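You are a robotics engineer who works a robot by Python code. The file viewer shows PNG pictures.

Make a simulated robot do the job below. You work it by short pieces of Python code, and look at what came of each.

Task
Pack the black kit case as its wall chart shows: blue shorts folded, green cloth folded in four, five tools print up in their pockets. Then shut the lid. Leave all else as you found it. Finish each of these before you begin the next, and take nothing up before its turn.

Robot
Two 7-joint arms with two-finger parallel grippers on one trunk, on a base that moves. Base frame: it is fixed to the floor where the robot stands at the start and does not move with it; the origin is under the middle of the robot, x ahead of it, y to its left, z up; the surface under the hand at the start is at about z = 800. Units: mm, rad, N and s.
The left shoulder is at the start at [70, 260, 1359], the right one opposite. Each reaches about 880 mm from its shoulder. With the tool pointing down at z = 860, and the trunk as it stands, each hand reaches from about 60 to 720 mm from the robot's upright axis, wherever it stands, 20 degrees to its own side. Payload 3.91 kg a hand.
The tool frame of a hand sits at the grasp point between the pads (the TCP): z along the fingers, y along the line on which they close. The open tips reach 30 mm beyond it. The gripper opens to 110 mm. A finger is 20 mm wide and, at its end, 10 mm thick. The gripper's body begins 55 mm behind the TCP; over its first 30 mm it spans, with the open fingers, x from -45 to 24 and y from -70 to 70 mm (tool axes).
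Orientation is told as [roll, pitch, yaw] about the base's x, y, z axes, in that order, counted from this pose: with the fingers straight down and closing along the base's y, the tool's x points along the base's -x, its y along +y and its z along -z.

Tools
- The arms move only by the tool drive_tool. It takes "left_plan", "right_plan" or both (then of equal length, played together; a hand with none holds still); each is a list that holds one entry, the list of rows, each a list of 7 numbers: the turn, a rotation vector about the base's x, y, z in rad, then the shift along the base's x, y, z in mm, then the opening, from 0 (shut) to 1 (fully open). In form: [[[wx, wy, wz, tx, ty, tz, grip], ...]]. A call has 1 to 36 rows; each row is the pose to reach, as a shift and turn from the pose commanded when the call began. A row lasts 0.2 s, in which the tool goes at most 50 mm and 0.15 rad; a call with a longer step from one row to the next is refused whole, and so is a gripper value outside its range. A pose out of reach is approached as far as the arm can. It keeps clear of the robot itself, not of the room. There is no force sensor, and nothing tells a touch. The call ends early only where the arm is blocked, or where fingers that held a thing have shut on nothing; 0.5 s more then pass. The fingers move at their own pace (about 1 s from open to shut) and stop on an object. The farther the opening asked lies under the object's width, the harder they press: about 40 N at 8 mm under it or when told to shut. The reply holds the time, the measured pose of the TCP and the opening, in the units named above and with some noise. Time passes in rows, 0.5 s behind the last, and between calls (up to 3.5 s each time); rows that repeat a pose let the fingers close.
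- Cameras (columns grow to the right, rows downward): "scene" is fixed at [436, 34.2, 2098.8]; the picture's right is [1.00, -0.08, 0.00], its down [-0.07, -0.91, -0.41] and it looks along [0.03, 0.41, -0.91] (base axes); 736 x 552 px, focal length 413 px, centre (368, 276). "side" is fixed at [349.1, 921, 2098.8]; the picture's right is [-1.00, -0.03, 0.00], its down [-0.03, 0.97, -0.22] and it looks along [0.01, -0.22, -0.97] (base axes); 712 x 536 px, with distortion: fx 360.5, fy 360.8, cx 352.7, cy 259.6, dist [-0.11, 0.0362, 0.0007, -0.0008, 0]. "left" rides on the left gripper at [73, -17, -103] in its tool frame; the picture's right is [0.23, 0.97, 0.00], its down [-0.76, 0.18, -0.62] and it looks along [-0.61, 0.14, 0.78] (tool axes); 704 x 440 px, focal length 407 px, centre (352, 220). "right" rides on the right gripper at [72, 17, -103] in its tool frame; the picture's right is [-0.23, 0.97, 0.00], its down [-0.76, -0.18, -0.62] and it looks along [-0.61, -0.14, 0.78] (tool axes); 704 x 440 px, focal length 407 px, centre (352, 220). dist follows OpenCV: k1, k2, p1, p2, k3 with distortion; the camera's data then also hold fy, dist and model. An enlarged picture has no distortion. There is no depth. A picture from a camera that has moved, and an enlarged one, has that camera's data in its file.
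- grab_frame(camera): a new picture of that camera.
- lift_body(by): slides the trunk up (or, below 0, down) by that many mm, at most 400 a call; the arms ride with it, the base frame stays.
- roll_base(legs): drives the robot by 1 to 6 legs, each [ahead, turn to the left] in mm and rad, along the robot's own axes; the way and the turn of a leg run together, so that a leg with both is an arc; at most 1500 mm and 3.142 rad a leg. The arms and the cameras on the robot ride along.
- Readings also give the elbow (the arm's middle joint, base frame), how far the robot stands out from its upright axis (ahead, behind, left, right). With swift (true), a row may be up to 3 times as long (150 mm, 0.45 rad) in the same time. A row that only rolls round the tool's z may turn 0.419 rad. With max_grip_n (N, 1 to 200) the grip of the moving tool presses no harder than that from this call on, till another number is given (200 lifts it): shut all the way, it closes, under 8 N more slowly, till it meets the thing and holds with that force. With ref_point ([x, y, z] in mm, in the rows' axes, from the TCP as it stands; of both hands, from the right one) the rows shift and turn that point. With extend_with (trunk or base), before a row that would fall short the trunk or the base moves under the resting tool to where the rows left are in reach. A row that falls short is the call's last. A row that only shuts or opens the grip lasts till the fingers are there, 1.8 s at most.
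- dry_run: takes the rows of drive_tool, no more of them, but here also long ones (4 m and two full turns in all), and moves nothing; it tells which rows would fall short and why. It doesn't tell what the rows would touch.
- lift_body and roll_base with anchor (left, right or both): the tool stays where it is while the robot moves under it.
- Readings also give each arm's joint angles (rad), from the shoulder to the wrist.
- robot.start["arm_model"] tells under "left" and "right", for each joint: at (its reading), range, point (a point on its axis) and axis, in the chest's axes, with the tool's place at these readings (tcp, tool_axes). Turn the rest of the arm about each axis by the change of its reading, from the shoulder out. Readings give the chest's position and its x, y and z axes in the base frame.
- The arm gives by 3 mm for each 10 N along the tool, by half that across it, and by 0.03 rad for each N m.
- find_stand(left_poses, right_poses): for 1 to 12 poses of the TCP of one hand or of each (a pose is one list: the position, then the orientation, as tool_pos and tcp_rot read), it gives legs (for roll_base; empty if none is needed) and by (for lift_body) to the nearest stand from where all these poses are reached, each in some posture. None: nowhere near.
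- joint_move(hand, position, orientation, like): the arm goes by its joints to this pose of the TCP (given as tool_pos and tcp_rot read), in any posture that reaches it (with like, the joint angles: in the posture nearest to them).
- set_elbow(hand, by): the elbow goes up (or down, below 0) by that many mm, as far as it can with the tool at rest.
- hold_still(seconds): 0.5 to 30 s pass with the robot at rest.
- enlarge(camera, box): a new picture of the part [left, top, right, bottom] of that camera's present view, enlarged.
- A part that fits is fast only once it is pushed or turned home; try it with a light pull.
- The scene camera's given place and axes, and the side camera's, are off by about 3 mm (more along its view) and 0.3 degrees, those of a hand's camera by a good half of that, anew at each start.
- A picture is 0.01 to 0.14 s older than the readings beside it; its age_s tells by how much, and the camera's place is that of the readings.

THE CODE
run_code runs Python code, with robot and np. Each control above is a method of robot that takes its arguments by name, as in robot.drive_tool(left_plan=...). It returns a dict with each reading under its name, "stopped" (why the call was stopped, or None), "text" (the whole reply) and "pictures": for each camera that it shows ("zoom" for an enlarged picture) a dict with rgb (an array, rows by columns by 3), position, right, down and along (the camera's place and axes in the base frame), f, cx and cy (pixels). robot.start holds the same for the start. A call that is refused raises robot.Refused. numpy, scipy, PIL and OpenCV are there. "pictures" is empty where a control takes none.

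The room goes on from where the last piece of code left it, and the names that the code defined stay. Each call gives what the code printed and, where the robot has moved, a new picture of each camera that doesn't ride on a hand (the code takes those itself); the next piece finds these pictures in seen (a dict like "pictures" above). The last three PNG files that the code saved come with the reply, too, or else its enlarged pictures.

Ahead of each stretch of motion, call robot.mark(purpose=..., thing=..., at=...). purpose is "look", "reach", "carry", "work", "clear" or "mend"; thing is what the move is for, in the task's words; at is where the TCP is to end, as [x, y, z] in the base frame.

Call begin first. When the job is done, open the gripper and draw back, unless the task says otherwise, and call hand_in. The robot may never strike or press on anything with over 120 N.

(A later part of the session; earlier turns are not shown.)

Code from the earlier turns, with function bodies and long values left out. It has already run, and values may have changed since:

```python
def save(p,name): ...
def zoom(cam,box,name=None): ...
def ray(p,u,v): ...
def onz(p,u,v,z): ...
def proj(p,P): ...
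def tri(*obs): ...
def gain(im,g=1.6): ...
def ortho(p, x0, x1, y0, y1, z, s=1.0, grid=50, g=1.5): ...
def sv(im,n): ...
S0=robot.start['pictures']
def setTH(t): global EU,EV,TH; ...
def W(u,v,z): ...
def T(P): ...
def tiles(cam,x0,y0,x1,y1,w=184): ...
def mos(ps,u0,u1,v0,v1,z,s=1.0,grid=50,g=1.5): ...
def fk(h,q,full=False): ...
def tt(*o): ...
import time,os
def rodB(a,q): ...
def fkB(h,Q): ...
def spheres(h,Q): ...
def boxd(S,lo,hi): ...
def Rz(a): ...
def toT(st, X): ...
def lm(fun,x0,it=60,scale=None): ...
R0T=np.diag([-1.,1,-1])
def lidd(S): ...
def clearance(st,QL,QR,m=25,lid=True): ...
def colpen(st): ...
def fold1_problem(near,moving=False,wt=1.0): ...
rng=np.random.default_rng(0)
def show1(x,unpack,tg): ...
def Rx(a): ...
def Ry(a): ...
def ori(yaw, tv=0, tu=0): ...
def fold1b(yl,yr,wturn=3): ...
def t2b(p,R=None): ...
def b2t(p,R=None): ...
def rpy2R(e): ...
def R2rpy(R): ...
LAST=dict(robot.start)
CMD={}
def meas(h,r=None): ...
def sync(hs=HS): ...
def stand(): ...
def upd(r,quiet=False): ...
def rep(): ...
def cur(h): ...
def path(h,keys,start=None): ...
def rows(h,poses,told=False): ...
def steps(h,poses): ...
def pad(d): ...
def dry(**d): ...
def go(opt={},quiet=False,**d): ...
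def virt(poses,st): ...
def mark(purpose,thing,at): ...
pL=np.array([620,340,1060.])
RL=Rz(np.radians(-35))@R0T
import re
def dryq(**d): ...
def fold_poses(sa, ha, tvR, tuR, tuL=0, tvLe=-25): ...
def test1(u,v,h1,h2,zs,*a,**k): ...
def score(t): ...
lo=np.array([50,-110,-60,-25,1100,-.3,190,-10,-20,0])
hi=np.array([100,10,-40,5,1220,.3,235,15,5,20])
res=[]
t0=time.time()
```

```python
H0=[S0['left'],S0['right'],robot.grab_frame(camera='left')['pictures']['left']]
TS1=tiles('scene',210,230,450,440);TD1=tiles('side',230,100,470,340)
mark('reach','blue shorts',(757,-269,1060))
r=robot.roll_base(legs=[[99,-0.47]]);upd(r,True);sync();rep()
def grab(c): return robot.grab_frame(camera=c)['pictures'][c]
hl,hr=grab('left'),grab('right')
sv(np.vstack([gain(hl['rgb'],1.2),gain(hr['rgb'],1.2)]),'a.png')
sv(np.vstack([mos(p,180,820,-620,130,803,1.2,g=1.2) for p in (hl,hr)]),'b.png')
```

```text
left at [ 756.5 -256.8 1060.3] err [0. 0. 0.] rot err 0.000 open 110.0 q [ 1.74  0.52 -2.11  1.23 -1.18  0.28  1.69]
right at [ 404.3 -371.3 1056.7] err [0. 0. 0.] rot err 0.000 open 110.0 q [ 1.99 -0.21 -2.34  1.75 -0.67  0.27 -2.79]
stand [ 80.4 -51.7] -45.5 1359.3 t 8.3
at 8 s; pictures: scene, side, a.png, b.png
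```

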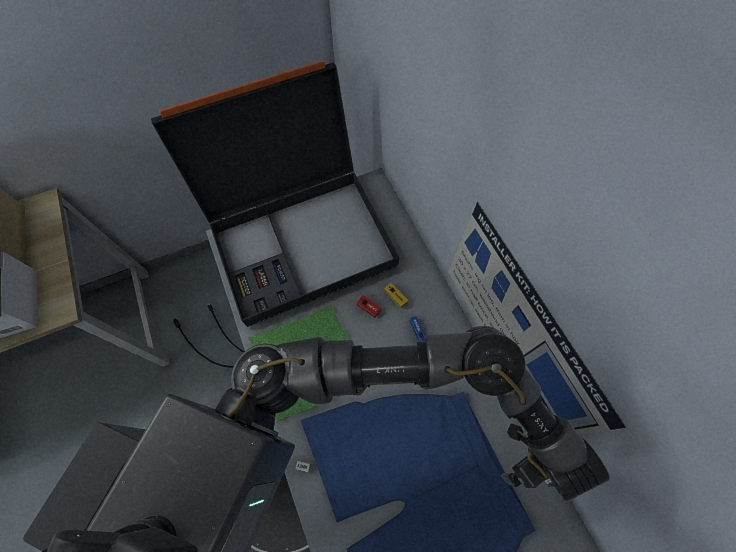

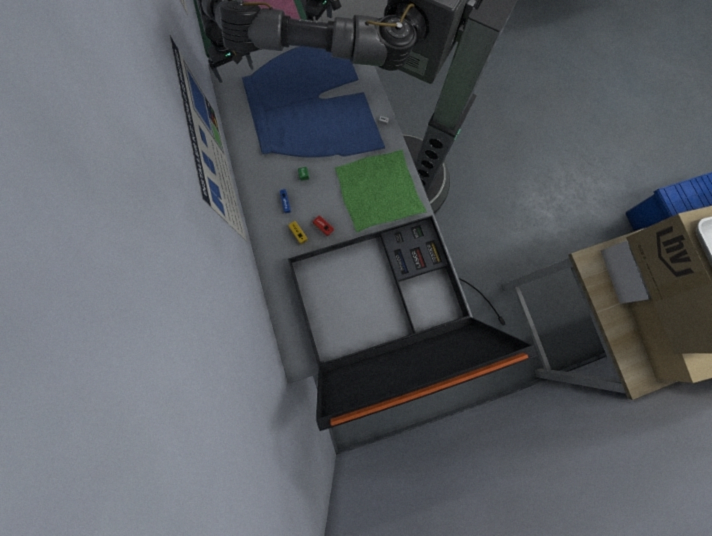

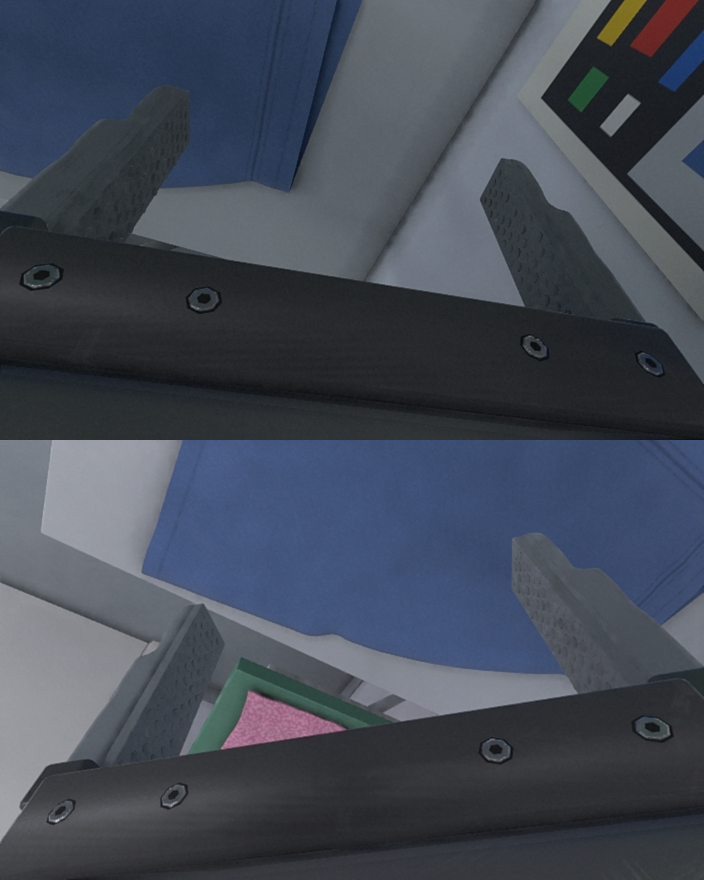

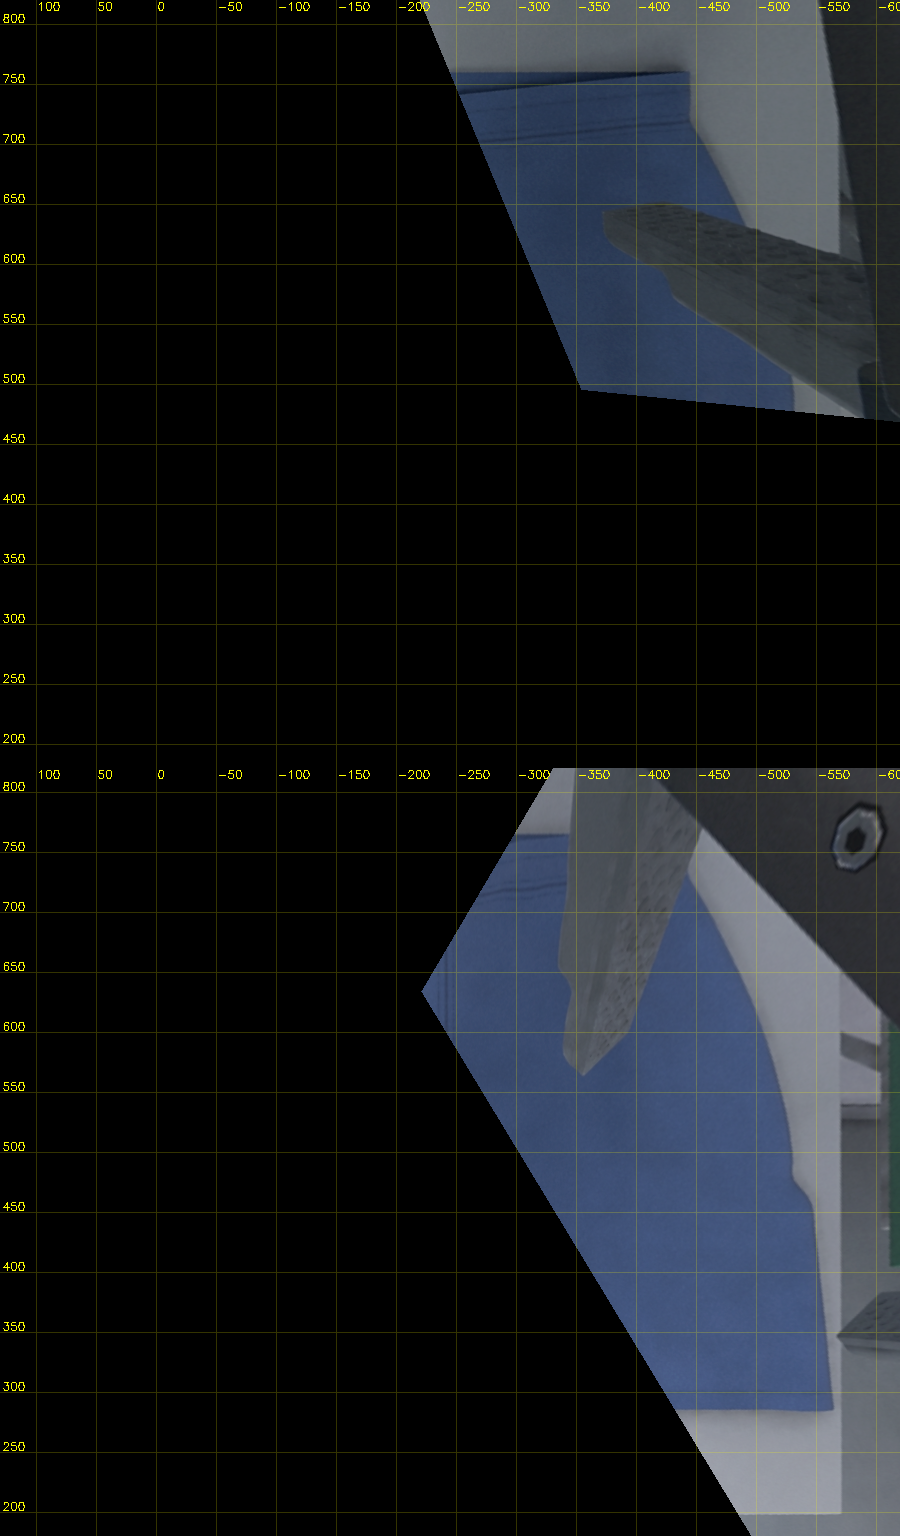

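```python
TS2=tiles('scene',200,160,440,360,w=130);TD2=tiles('side',230,30,480,380,w=130)
dz=1148-LAST['chest position'][2]
Lp=path('left',[(8,(714,-428,892-dz),ori(-90),64)]);Rp=path('right',[(8,(330,-545,892-dz),ori(-90),64)])
print(steps('left',Lp),steps('right',Rp))
t=dryq(left=Lp,right=Rp);print(t)
if 'every row' in t:
    mark('reach','blue shorts',(330,-545,892))
    go(left=Lp,right=Rp)
    r=robot.lift_body(by=float(dz));upd(r,True);sync();rep()
    hl,hr=grab('left'),grab('right')
    sv(np.vstack([gain(hl['rgb'],1.2),gain(hr['rgb'],1.2)]),'a.png')
    sv(np.hstack([mos(hl,600,820,-560,-340,805,2.5,20,g=1.2),mos(hr,220,440,-650,-430,805,2.5,20,g=1.2)]),'b.png')
```

```text
(np.float64(22.7), np.float64(0.02)) (np.float64(24.3), np.float64(0.097))
left hand would fall short: row 8 (row 8: joint 3 at its end (1 is at the shoulder); short by 6.0 mm and 0.0 rad; another posture of the arm reaches the last pose; with extend_with the robot looks for a place from which the rows are in reach)
at 8 s; pictures: scene, side, 298_zoom.png, 299_zoom.png, 300_zoom.png
```

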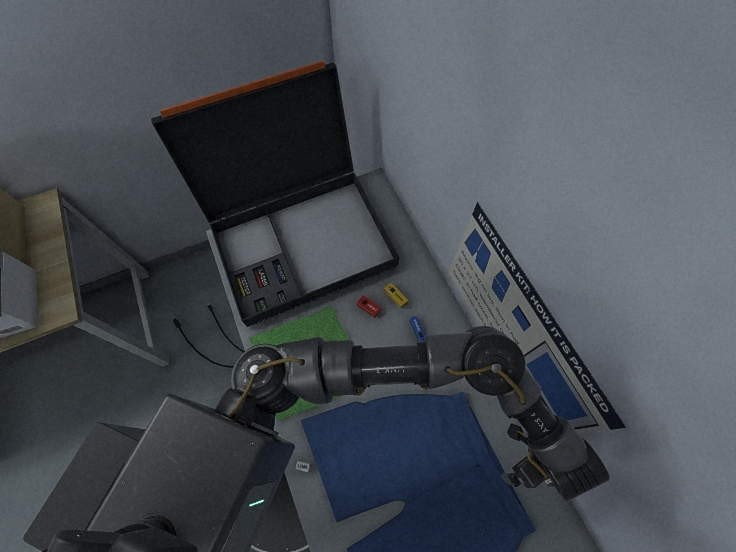

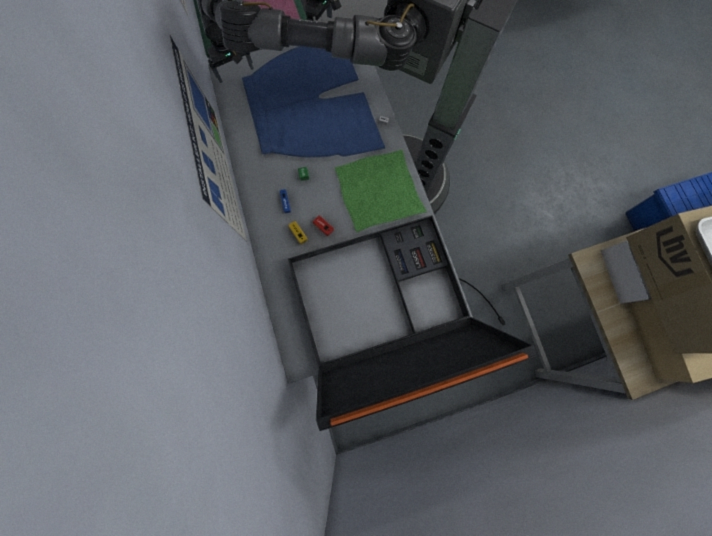

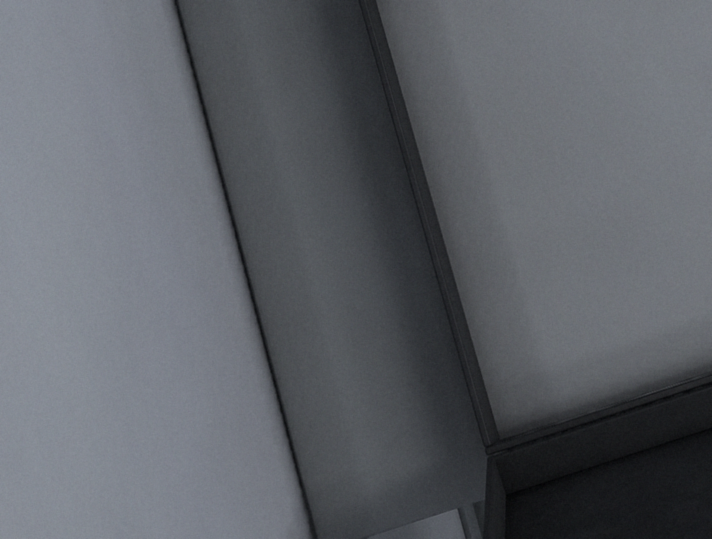

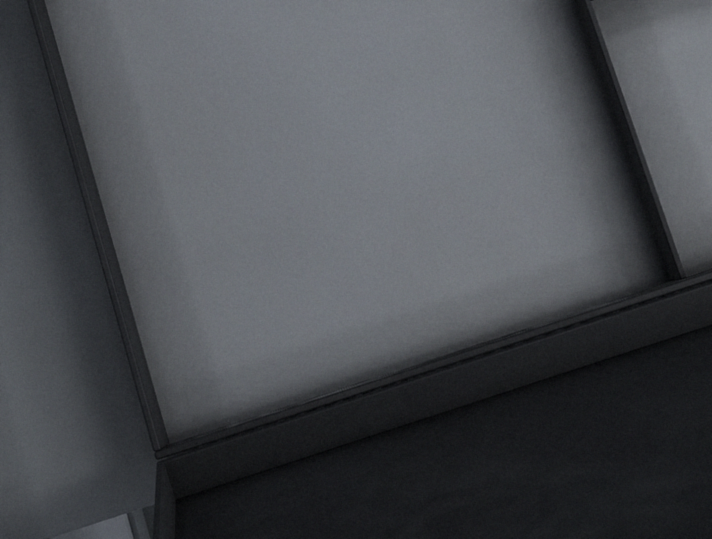

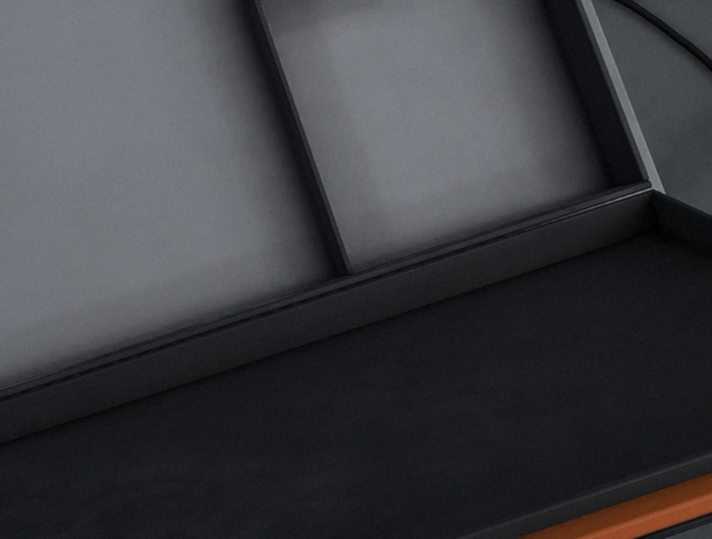

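```python
def clean(t): return re.sub(r'; with extend_with[^)]*','',t)
def fold_full(tv0,zs,h2=-4,sa=.1,ha=190,tvR=12,tuR=-20,tuL=20,tvLe=-25,tuRe=-15,tuLe=15):
    s=stand();A=np.array([s[0],s[1],s[2],zs]);A2=A.copy();A2[2]=np.radians(h2)
    hg=lambda s:1-abs(s)**1.5
    off=-30*np.sin(np.radians(tv0))
    L=[((714,-428+off,892),ori(-90,tv0)),((714,-428+off,830),ori(-90,tv0)),((689,-428+off,830),ori(-90,tv0))]
    R=[((330,-545,892),ori(-90)),((330,-545,830),ori(-90)),((355,-545,830),ori(-90))]
    for s_,k in ((-.6,.5),)+((sa,1),)*5:
        L.append(((689-8*k,-246+184*s_,832+.62*ha*hg(s_)),ori(-90,tv0+(-15-tv0)*k,tuL*k)));R.append(((355+8*k,-246+299*s_,832+ha*hg(s_)),ori(-90,tvR*k,tuR*k)))
    L+=[((681,-246+184*.55,832+.62*ha*hg(.55)),ori(-90,tvLe,tuL)),((683,-48,845),ori(-90,tvLe,tuLe)),((708,-48,850),ori(-90,tvLe,tuLe)),((708,-48,900),ori(-90,tvLe,tuLe))]
    R+=[((363,-246+299*.55,832+ha*hg(.55)),ori(-90,5,tuR)),((361,55,845),ori(-90,0,tuRe)),((336,55,850),ori(-90,0,tuRe)),((336,55,900),ori(-90,0,tuRe))]
    sts=np.array([A]*5+[A+(A2-A)*k_ for k_ in (.25,.5,.75,1)]+[A2]*4)
    f=lambda X:[(np.array(p,float),R_,60) for p,R_ in X]
    return clean(dryq(left=virt(f(L),sts),right=virt(f(R),sts)))
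for tv0,zs in ((-6,1148),(-12,1148),(-6,1120),(-12,1120),(-18,1148),(0,1100)):
    print(tv0,zs,fold_full(tv0,zs))
sv(mos(TD2,180,820,-620,830,803,1.0),'a.png')
```

```text
-6 1148 every row is in reach
-12 1148 every row is in reach
-6 1120 every row is in reach
-12 1120 every row is in reach
-18 1148 every row is in reach
0 1100 left hand would fall short: row 1, 2 (row 1: joint 3 at its end (1 is at the shoulder); short by 10.0 mm and 0.017 rad; another posture of the arm reaches the last pose)
at 8 s; pictures: scene, side, a.png
```

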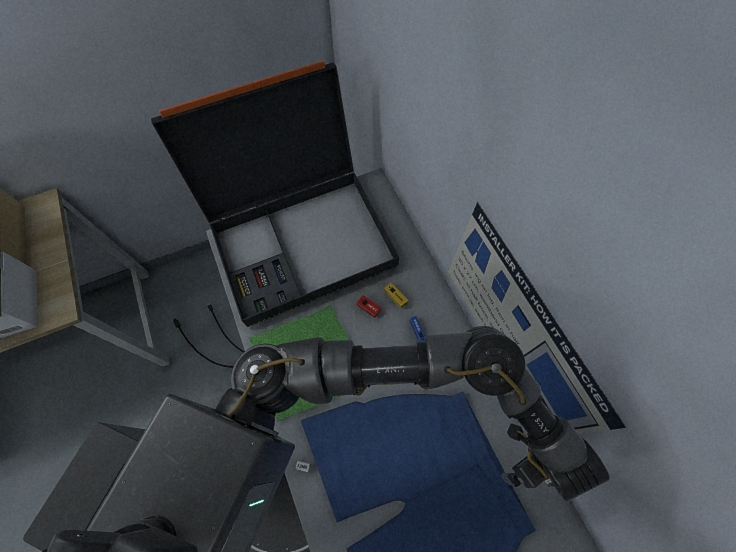

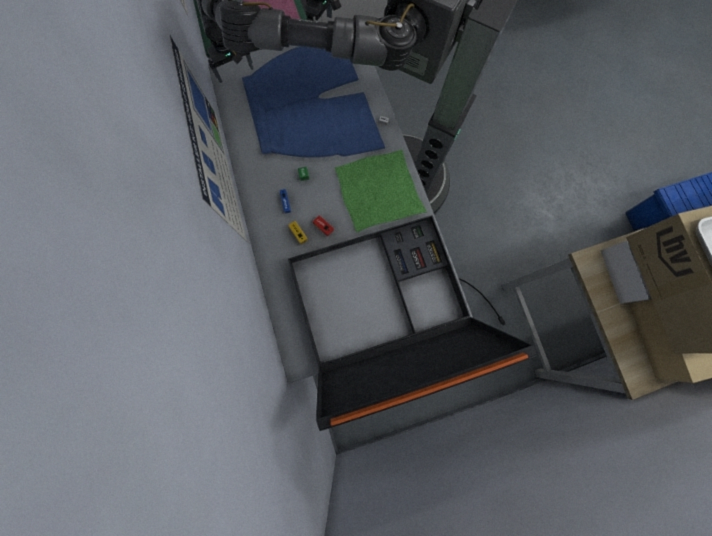

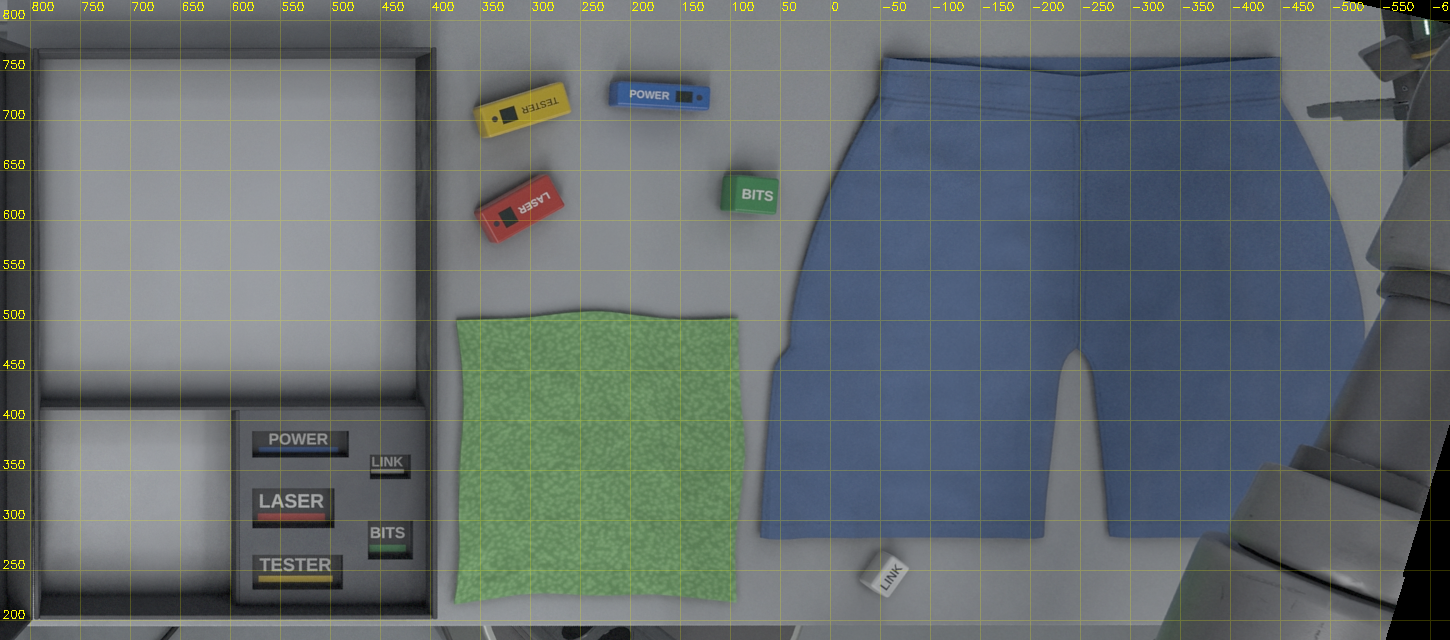

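```python
dz=1142-LAST['chest position'][2]
Lp=path('left',[(7,(714,-424,888-dz),ori(-90,-8),64)]);Rp=path('right',[(7,(330,-545,888-dz),ori(-90),64)])
print(steps('left',Lp),steps('right',Rp))
t=dryq(left=Lp,right=Rp);print(t)
if 'every row' in t:
    mark('reach','blue shorts',(330,-545,888))
    go(left=Lp,right=Rp)
    r=robot.lift_body(by=float(dz));upd(r,True);sync();rep()
    hl,hr=grab('left'),grab('right')
    sv(np.vstack([gain(hl['rgb'],1.2),gain(hr['rgb'],1.2)]),'a.png')
    sv(np.hstack([mos(hl,600,820,-560,-340,805,2.5,20,g=1.2),mos(hr,220,440,-650,-430,805,2.5,20,g=1.2)]),'b.png')
```

```text
(np.float64(25.5), np.float64(0.031)) (np.float64(27.9), np.float64(0.111))
every row is in reach
left at [ 714.  -424.5 1104.7] err [-0.  -0.5 -0.6] rot err 0.004 open 64.0 q [ 1.72  0.12 -2.14  0.75 -1.13  0.52  1.54]
right at [ 329.9 -545.  1104.7] err [-0.1 -0.  -0.6] rot err 0.002 open 64.0 q [ 1.98  0.29 -2.25  1.78 -0.96  0.28 -2.49]
stand [ 80.4 -51.6] -45.5 1360.1 t 10.6
left at [ 714.  -424.4  888.9] err [0. 0. 0.] rot err 0.000 open 64.0 q [ 1.73  0.12 -2.15  0.76 -1.12  0.52  1.54]
right at [ 330.  -545.8  888.5] err [0. 0. 0.] rot err 0.000 open 64.0 q [ 1.98  0.28 -2.25  1.78 -0.95  0.28 -2.5 ]
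stand [ 80.4 -51.6] -45.5 1141.9 t 13.9
at 14 s; pictures: scene, side, a.png, b.png
```

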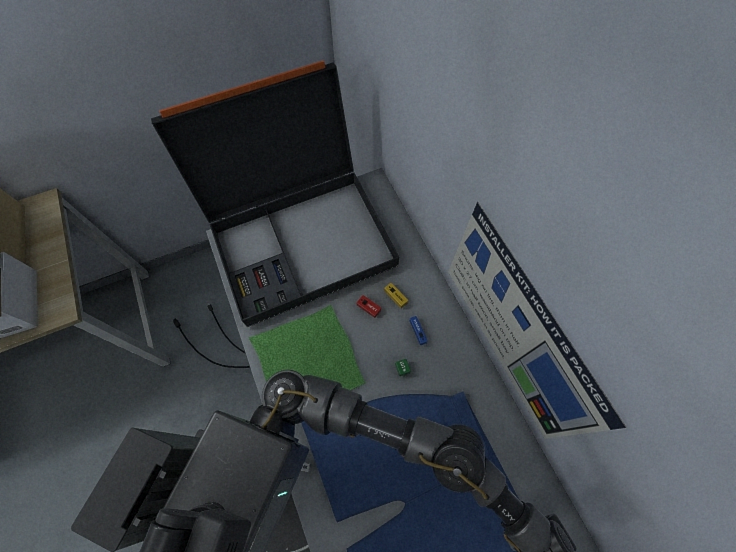

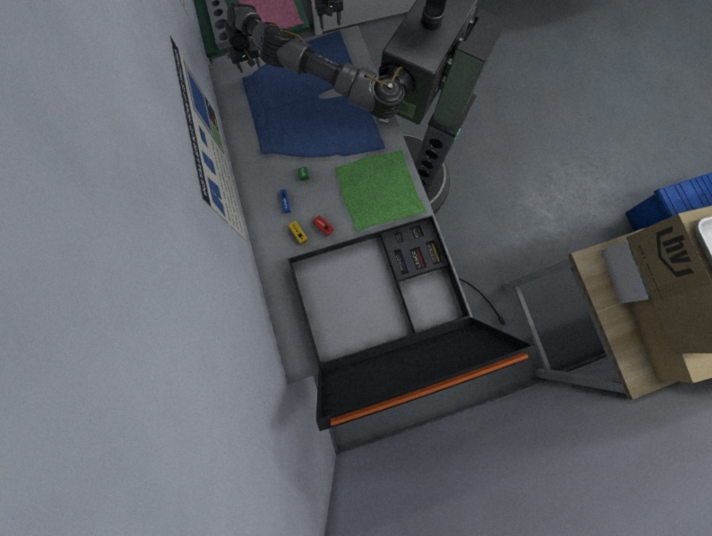

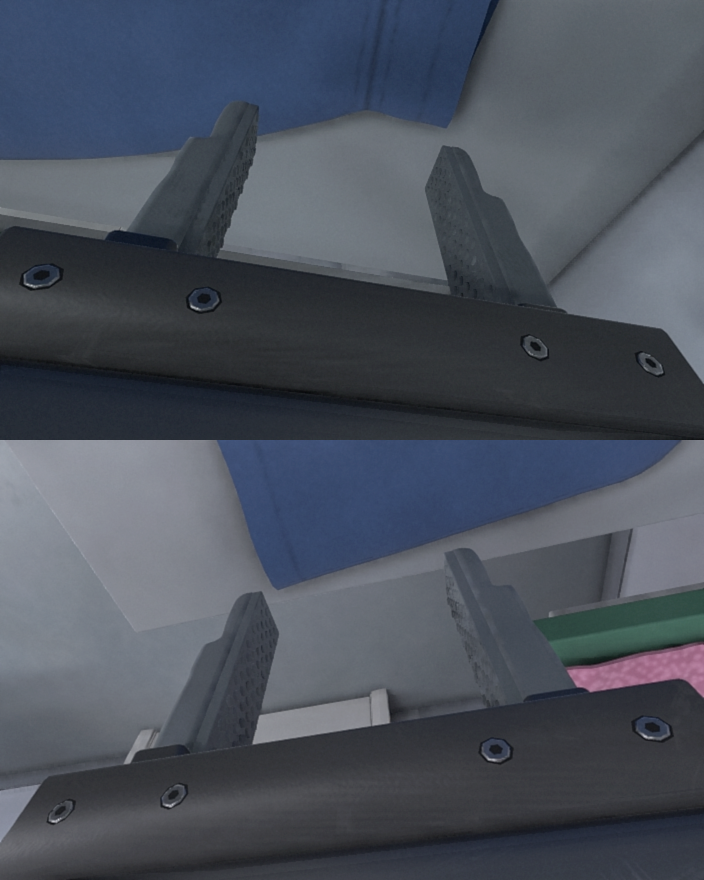

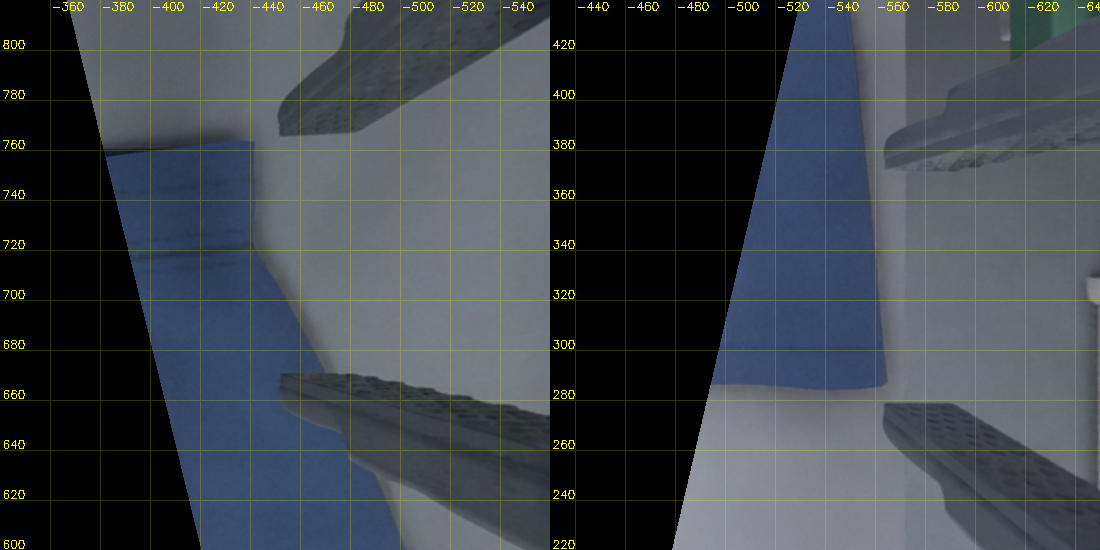

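```python
mark('reach','blue shorts',(331,-545,832))
go(left=path('left',[(3,(715,-421,846)),(6,(715,-421,833))]),right=path('right',[(3,(331,-545,845)),(6,(331,-545,832))]))
def look(n='a.png',g=1.3):
    global hl,hr
    hl,hr=grab('left'),grab('right')
    sv(np.hstack([gain(hl['rgb'],g),gain(hr['rgb'],g)]),n)
look()
```

```text
left at [ 715.  -420.9  833.9] err [0.  0.1 0.9] rot err 0.004 open 63.8 q [ 1.63  0.13 -2.14  0.73 -1.06  0.46  1.54]
right at [ 330.7 -544.8  833. ] err [-0.3  0.2  1. ] rot err 0.002 open 64.3 q [ 1.87  0.26 -2.28  1.73 -0.91  0.19 -2.52]
stand [ 80.4 -51.6] -45.5 1142.2 t 15.5
at 15 s; pictures: scene, side, a.png
```

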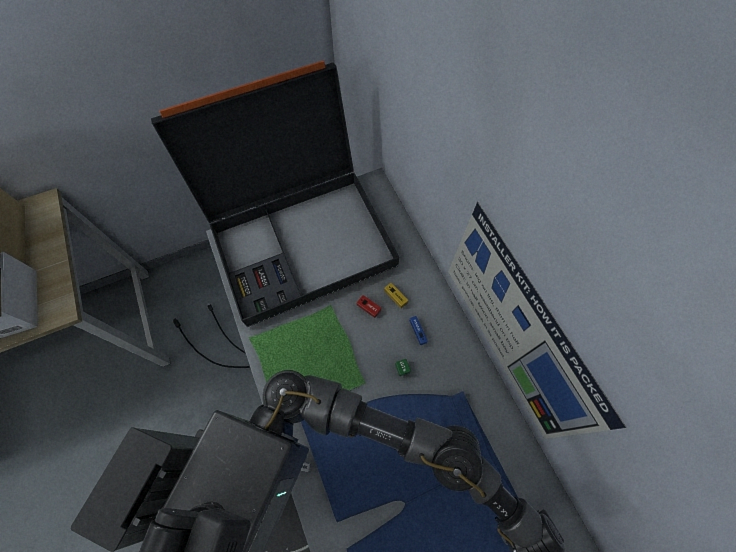

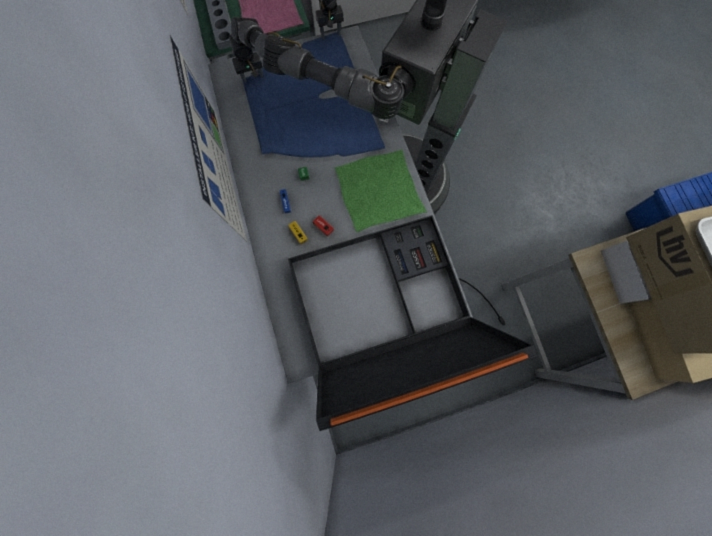

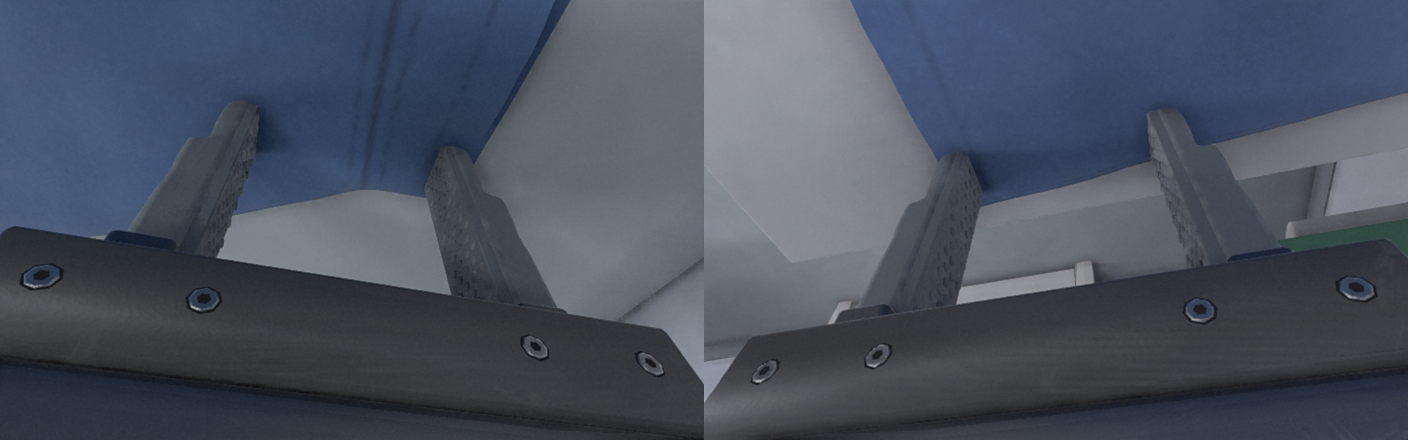

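```python
mark('work','blue shorts',(356,-545,830))
def pinch(h,p0,p1,g0,n=8):
    R=cur(h)[1];p0=np.array(p0,float);p1=np.array(p1,float)
    out=[(p0,R,g0)]
    for i in range(1,n+1):
        g=g0-(g0-15)*i/n;out.append((p0+(p1-p0)*(g0-g)/g0,R,g))
    out+=[(p1,R,0)]*3
    return out
go(left=pinch('left',(715,-421,831.2),(690,-421,831.2),64),right=pinch('right',(331,-545,830.2),(356,-545,830.2),64))
look()
```

```text
left at [ 690.2 -421.   833.9] err [0.2 0.  2.7] rot err 0.009 open 6.5 q [ 1.64  0.16 -2.07  0.88 -1.08  0.35  1.61]
right at [ 355.7 -544.8  832.8] err [-0.3  0.2  2.6] rot err 0.006 open 6.3 q [ 1.85  0.21 -2.27  1.63 -0.92  0.24 -2.54]
stand [ 80.4 -51.6] -45.5 1142.1 t 17.9
at 18 s; pictures: scene, side, a.png
```

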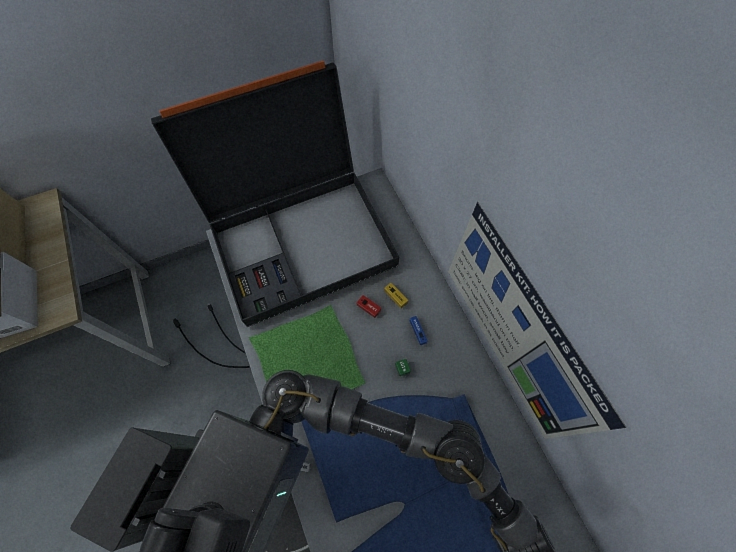

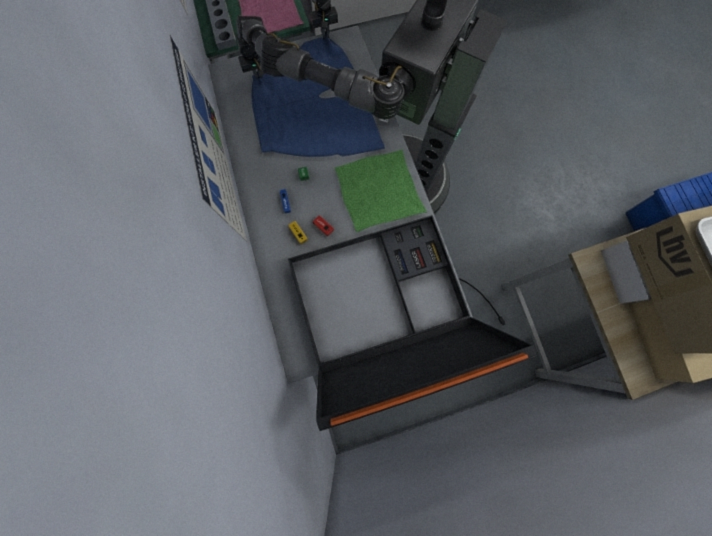

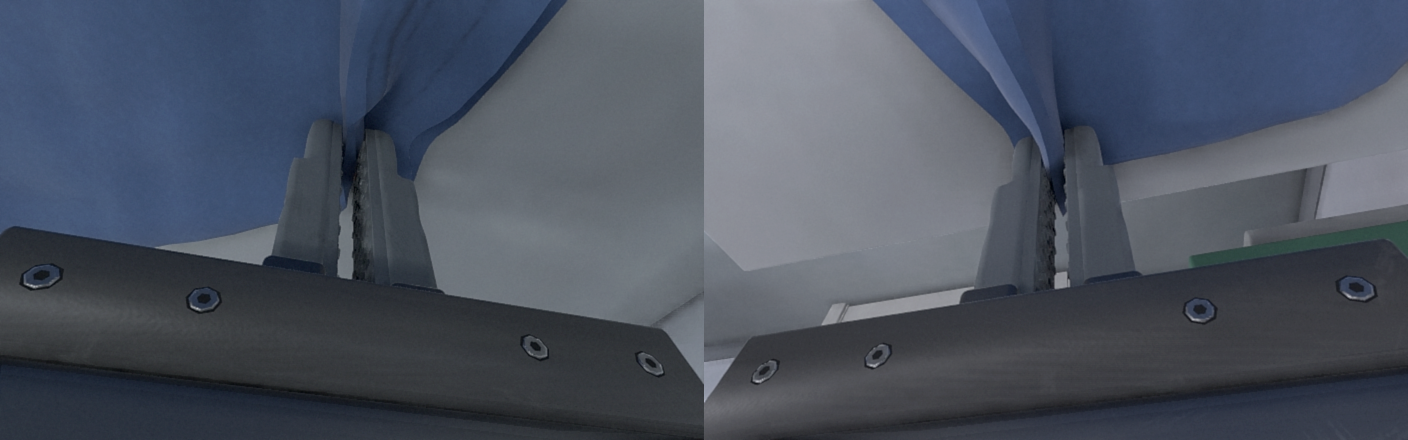

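```python
def snap(u0,u1,v0,v1,z=805,s=1.3,n='b.png',cams=('scene','side'),grid=50,stack='h'):
    ims=[];out={}
    for c in cams:
        p=S0[c];uv=proj(p,np.array([W(u,v,z) for u in(u0,u1) for v in (v0,v1)]));h,w=p['rgb'].shape[:2]
        a=np.clip(uv.min(0)-3,0,[w,h]);b=np.clip(uv.max(0)+3,0,[w,h])
        out[c]=tiles(c,a[0],a[1],b[0],b[1],w=140 if s<2 else 120) if (b[0]-a[0]>125 or b[1]-a[1]>92) else [zoom(c,[int(a[0]),int(a[1]),int(b[0]),int(b[1])])]
        ims.append(mos(out[c],u0,u1,v0,v1,z,s,grid))
    sv(np.hstack(ims) if stack=='h' else np.vstack(ims),n);return out
hg=lambda s:1-abs(s)**1.5
L=[];R=[];n=14
for i in range(1,n+1):
    k=i/n;k=0.5-0.5*np.cos(np.pi*k)*1.0;k=.6*k+.4*i/n;s_=-1+1.1*k**1.25
    L.append((np.array([690-6*k,-245+176*s_,834+122*hg(s_)]),ori(-90,-8-7*k,20*k),0))
    R.append((np.array([356+7*k,-245+300*s_,833+195*hg(s_)]),ori(-90,12*k,-20*k),0))
print(steps('left',L),steps('right',R));t=dryq(left=L,right=R);print(t)
if 'every row' in t:
    mark('work','blue shorts',R[-1][0]);go(left=L,right=R);look()
    _=snap(180,850,-600,130,s=1.0)
```

```text
(np.float64(24.5), np.float64(0.035)) (np.float64(40.8), np.float64(0.039))
every row is in reach
left at [ 683.9 -227.4  951.3] err [-0.1  0.  -0.8] rot err 0.006 open 4.2 q [ 1.99  0.75 -2.    2.06 -1.26 -0.22  2.11]
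right at [ 363.5 -214.1 1020.9] err [ 0.5  0.9 -0.9] rot err 0.005 open 6.3 q [ 2.11 -0.26 -1.73  1.67 -1.13  0.89 -1.96]
stand [ 80.4 -51.6] -45.5 1142.9 t 21.3
at 22 s; pictures: scene, side, a.png, b.png
```

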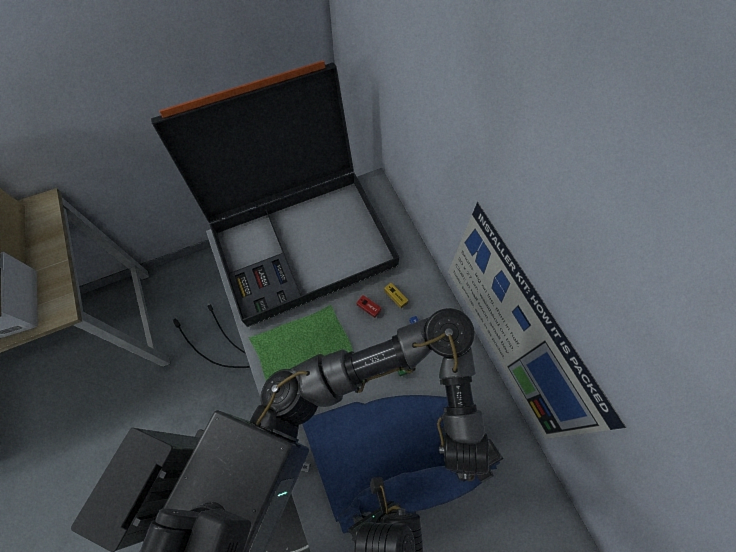

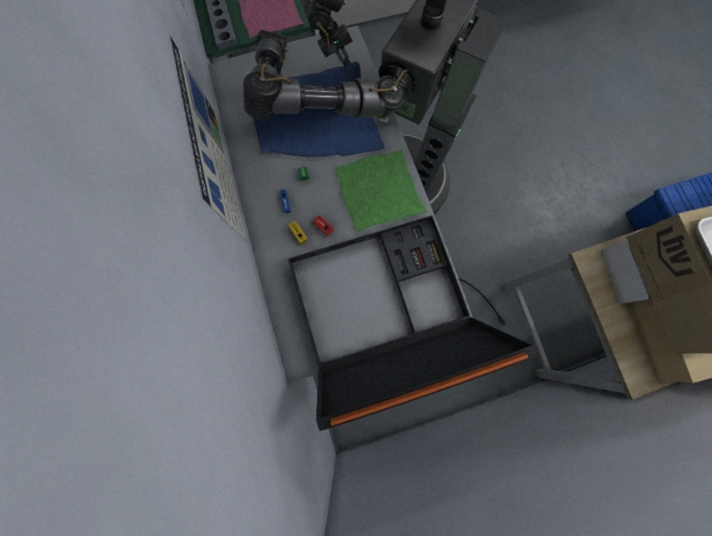

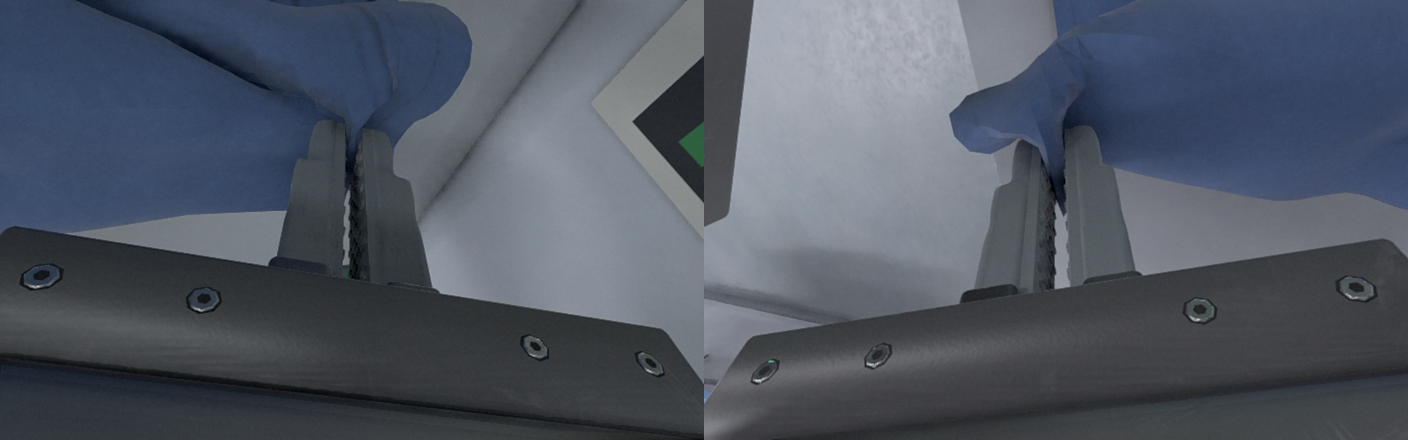

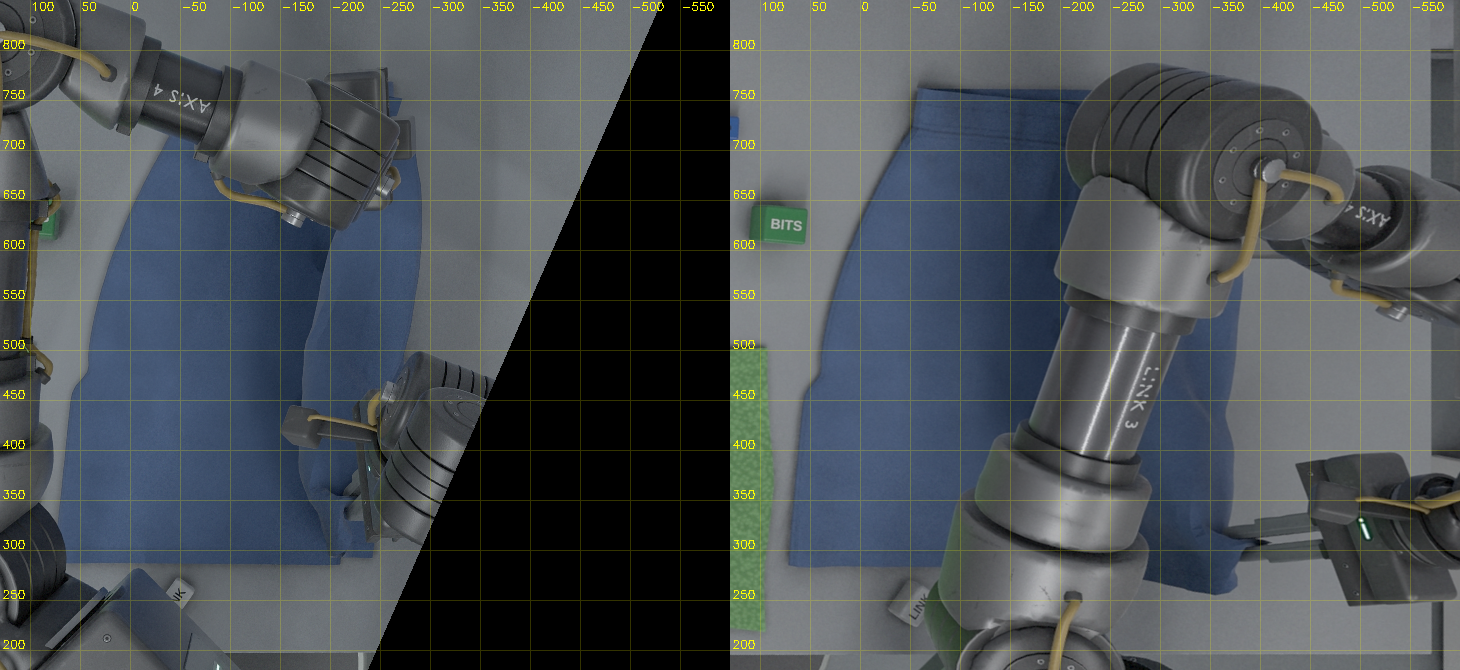

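```python
mark('work','blue shorts',cur('right')[0])
r=robot.roll_base(legs=[[0,float(np.radians(41.5))]],anchor='both');upd(r);print(r['text'][-300:])
look();_=snap(180,850,-600,130,s=1.0)
```

```text
left at [ 684.5 -226.6  950.9] err [ 0.5  0.8 -1.2] rot err 0.004 open 4.2 q [ 1.85 -0.26 -1.91  1.1  -1.03  0.09  1.57]
right at [ 363.5 -214.4 1020.7] err [ 0.5  0.6 -1.1] rot err 0.005 open 6.3 q [ 2.01  0.58 -1.61  2.43 -1.06  0.67 -1.19]
stand [ 77.6 -44.9] -4.2 1142.4 t 28.9
.194]
right_elbow: [568.0, -350.0, 1283.0]
trunk travel left (down, up): [-652.0, 288.0]
robot x, y, heading: [88.1, -16.8, 0.263]
stands out: [650.0, 280.0, 330.0, 500.0]
chest position: [92.7, -21.9, 1142.4]
chest axes: [[0.9652, 0.2614, -0.0002], [-0.2614, 0.9652, 0.0001], [0.0002, -0.0001, 1.0]]
at 29 s; pictures: scene, side, a.png, b.png
```

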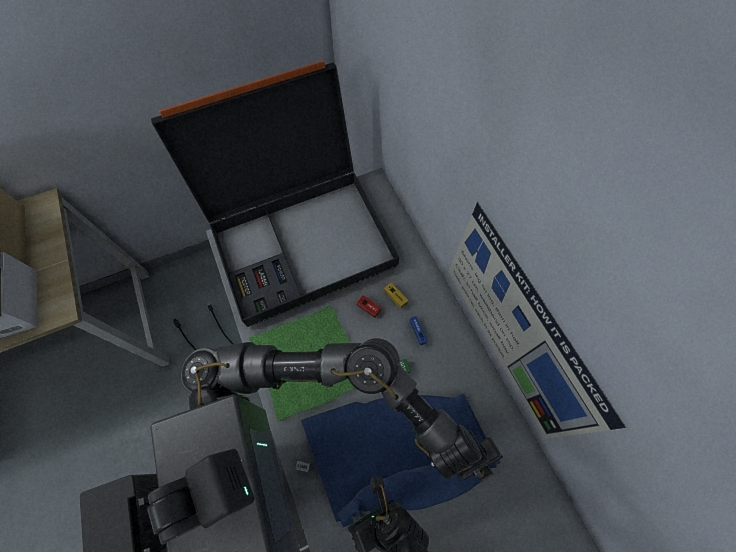

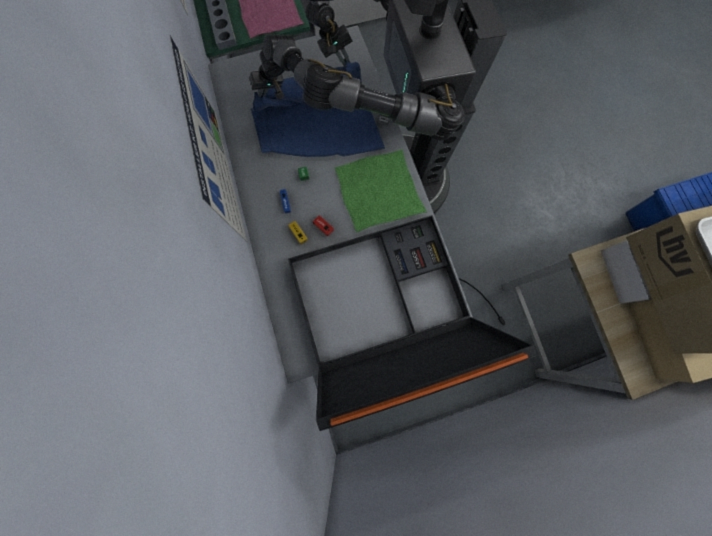

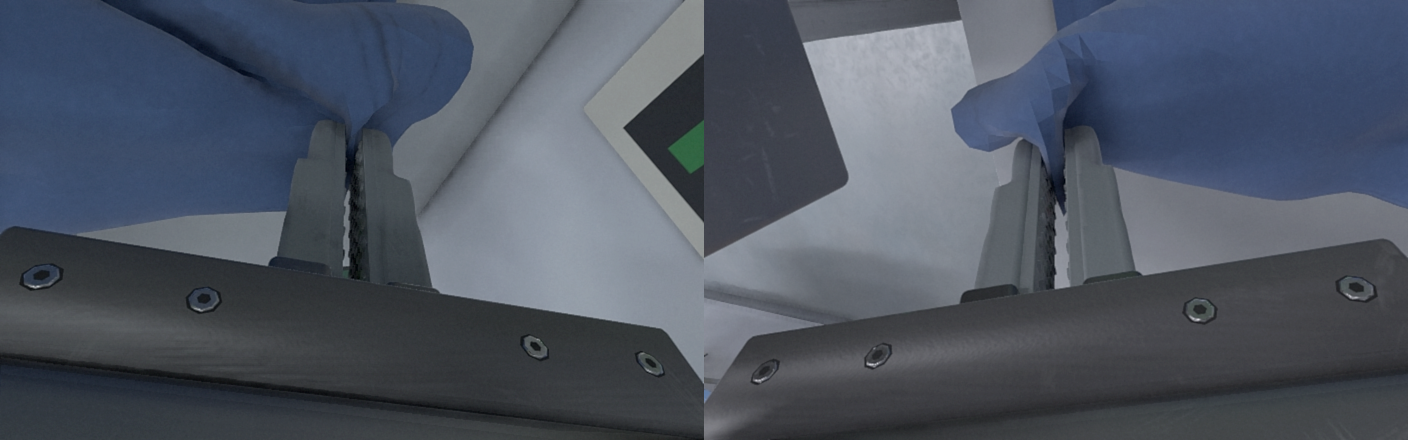

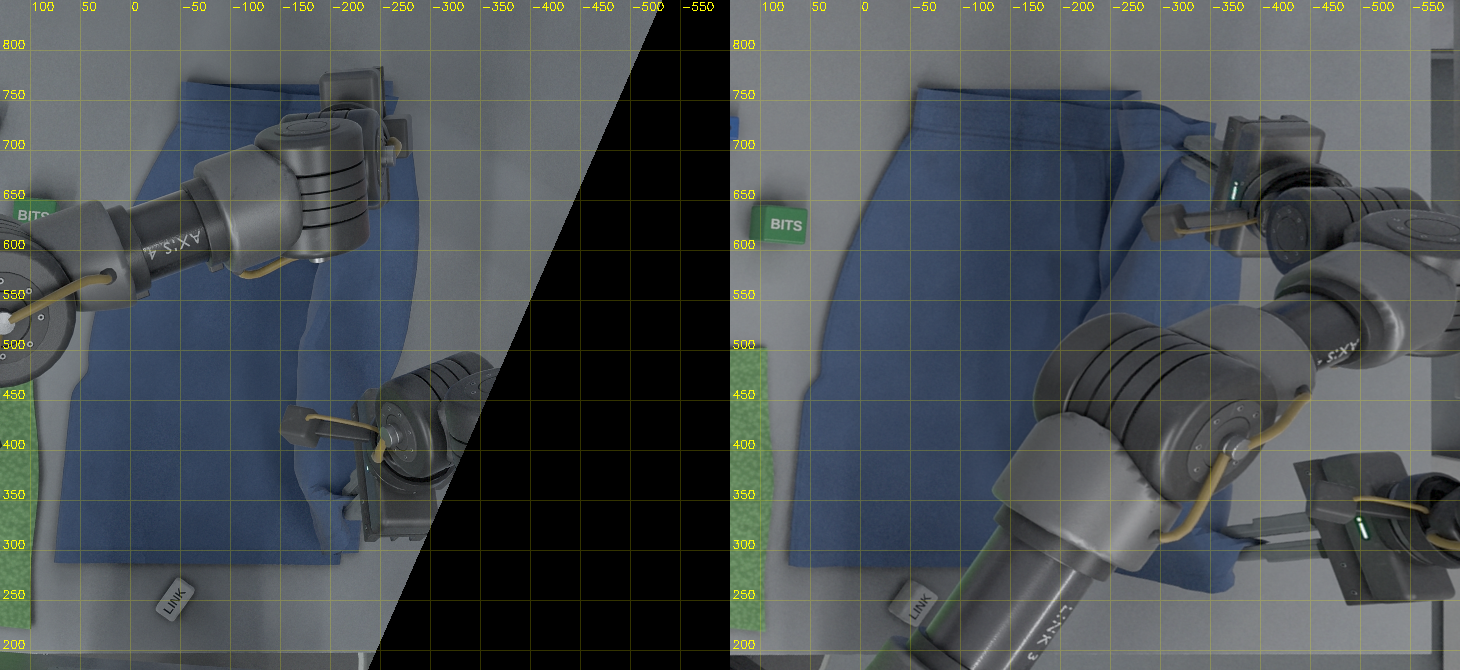

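```python
def half2(tvR,tuR,tvL=-38,tuL=12,vR=42,vL=-78,zR=858,zL=852,n=14):
    L=[];R=[];pl,pr=cur('left')[0],cur('right')[0]
    for i in range(1,n+1):
        k=i/n;k=.6*(0.5-0.5*np.cos(np.pi*k))+.4*k;zz=k**1.7
        L.append((np.array([pl[0]+1*k,pl[1]+(vL-pl[1])*k,pl[2]+(zL-pl[2])*zz]),ori(-90,-15+(tvL+15)*k,20+(tuL-20)*k),0))
        R.append((np.array([pr[0]-2*k,pr[1]+(vR-pr[1])*k,pr[2]+(zR-pr[2])*zz]),ori(-90,12+(tvR-12)*k,-20+(tuR+20)*k),0))
    return L,R
for tvR,tuR in ((-25,-15),(-18,-15),(-12,-15),(-12,-8),(-6,-10),(-18,-8)):
    L,R=half2(tvR,tuR);ex=(R[-1][0]+[-25,15,-8],R[-1][1],60)
    print(tvR,tuR,clean(dryq(left=L,right=R+[ex])))
```

```text
-25 -15 right hand would fall short: row 11, 12, 13, 14, 15 (row 11: joint 2, 5 at its end (1 is at the shoulder); short by 11.0 mm and 0.017 rad; no clear posture reaches the last pose from here; it does with the tool turned by [0.244, 0.401, -0.244] rad about the base axes)
-18 -15 right hand would fall short: row 12, 13, 14, 15 (row 12: joint 2, 5 at its end (1 is at the shoulder); short by 13.0 mm and 0.017 rad; no clear posture reaches the last pose from here; it does with the tool turned by [0.227, 0.419, -0.209] rad about the base axes)
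-12 -15 right hand would fall short: row 13, 14, 15 (row 13: joint 2, 5 at its end (1 is at the shoulder); short by 9.0 mm and 0.017 rad; the last pose is in reach with the trunk moved by -400.0 mm)
-12 -8 right hand would fall short: row 13, 14, 15 (row 13: joint 2, 5 at its end (1 is at the shoulder); short by 19.0 mm and 0.035 rad; the last pose is in reach with the trunk moved by -450.0 mm)
-6 -10 right hand would fall short: row 14, 15 (row 14: joint 2, 5 at its end (1 is at the shoulder); short by 4.0 mm and 0.0 rad; the last pose is in reach with the trunk moved by -400.0 mm)
-18 -8 right hand would fall short: row 12, 13, 14, 15 (row 12: joint 2, 5 at its end (1 is at the shoulder); short by 21.0 mm and 0.035 rad; no clear posture reaches the last pose from here; it does with the tool turned by [0.227, 0.436, -0.157] rad about the base axes)
at 29 s; pictures: scene, side
```

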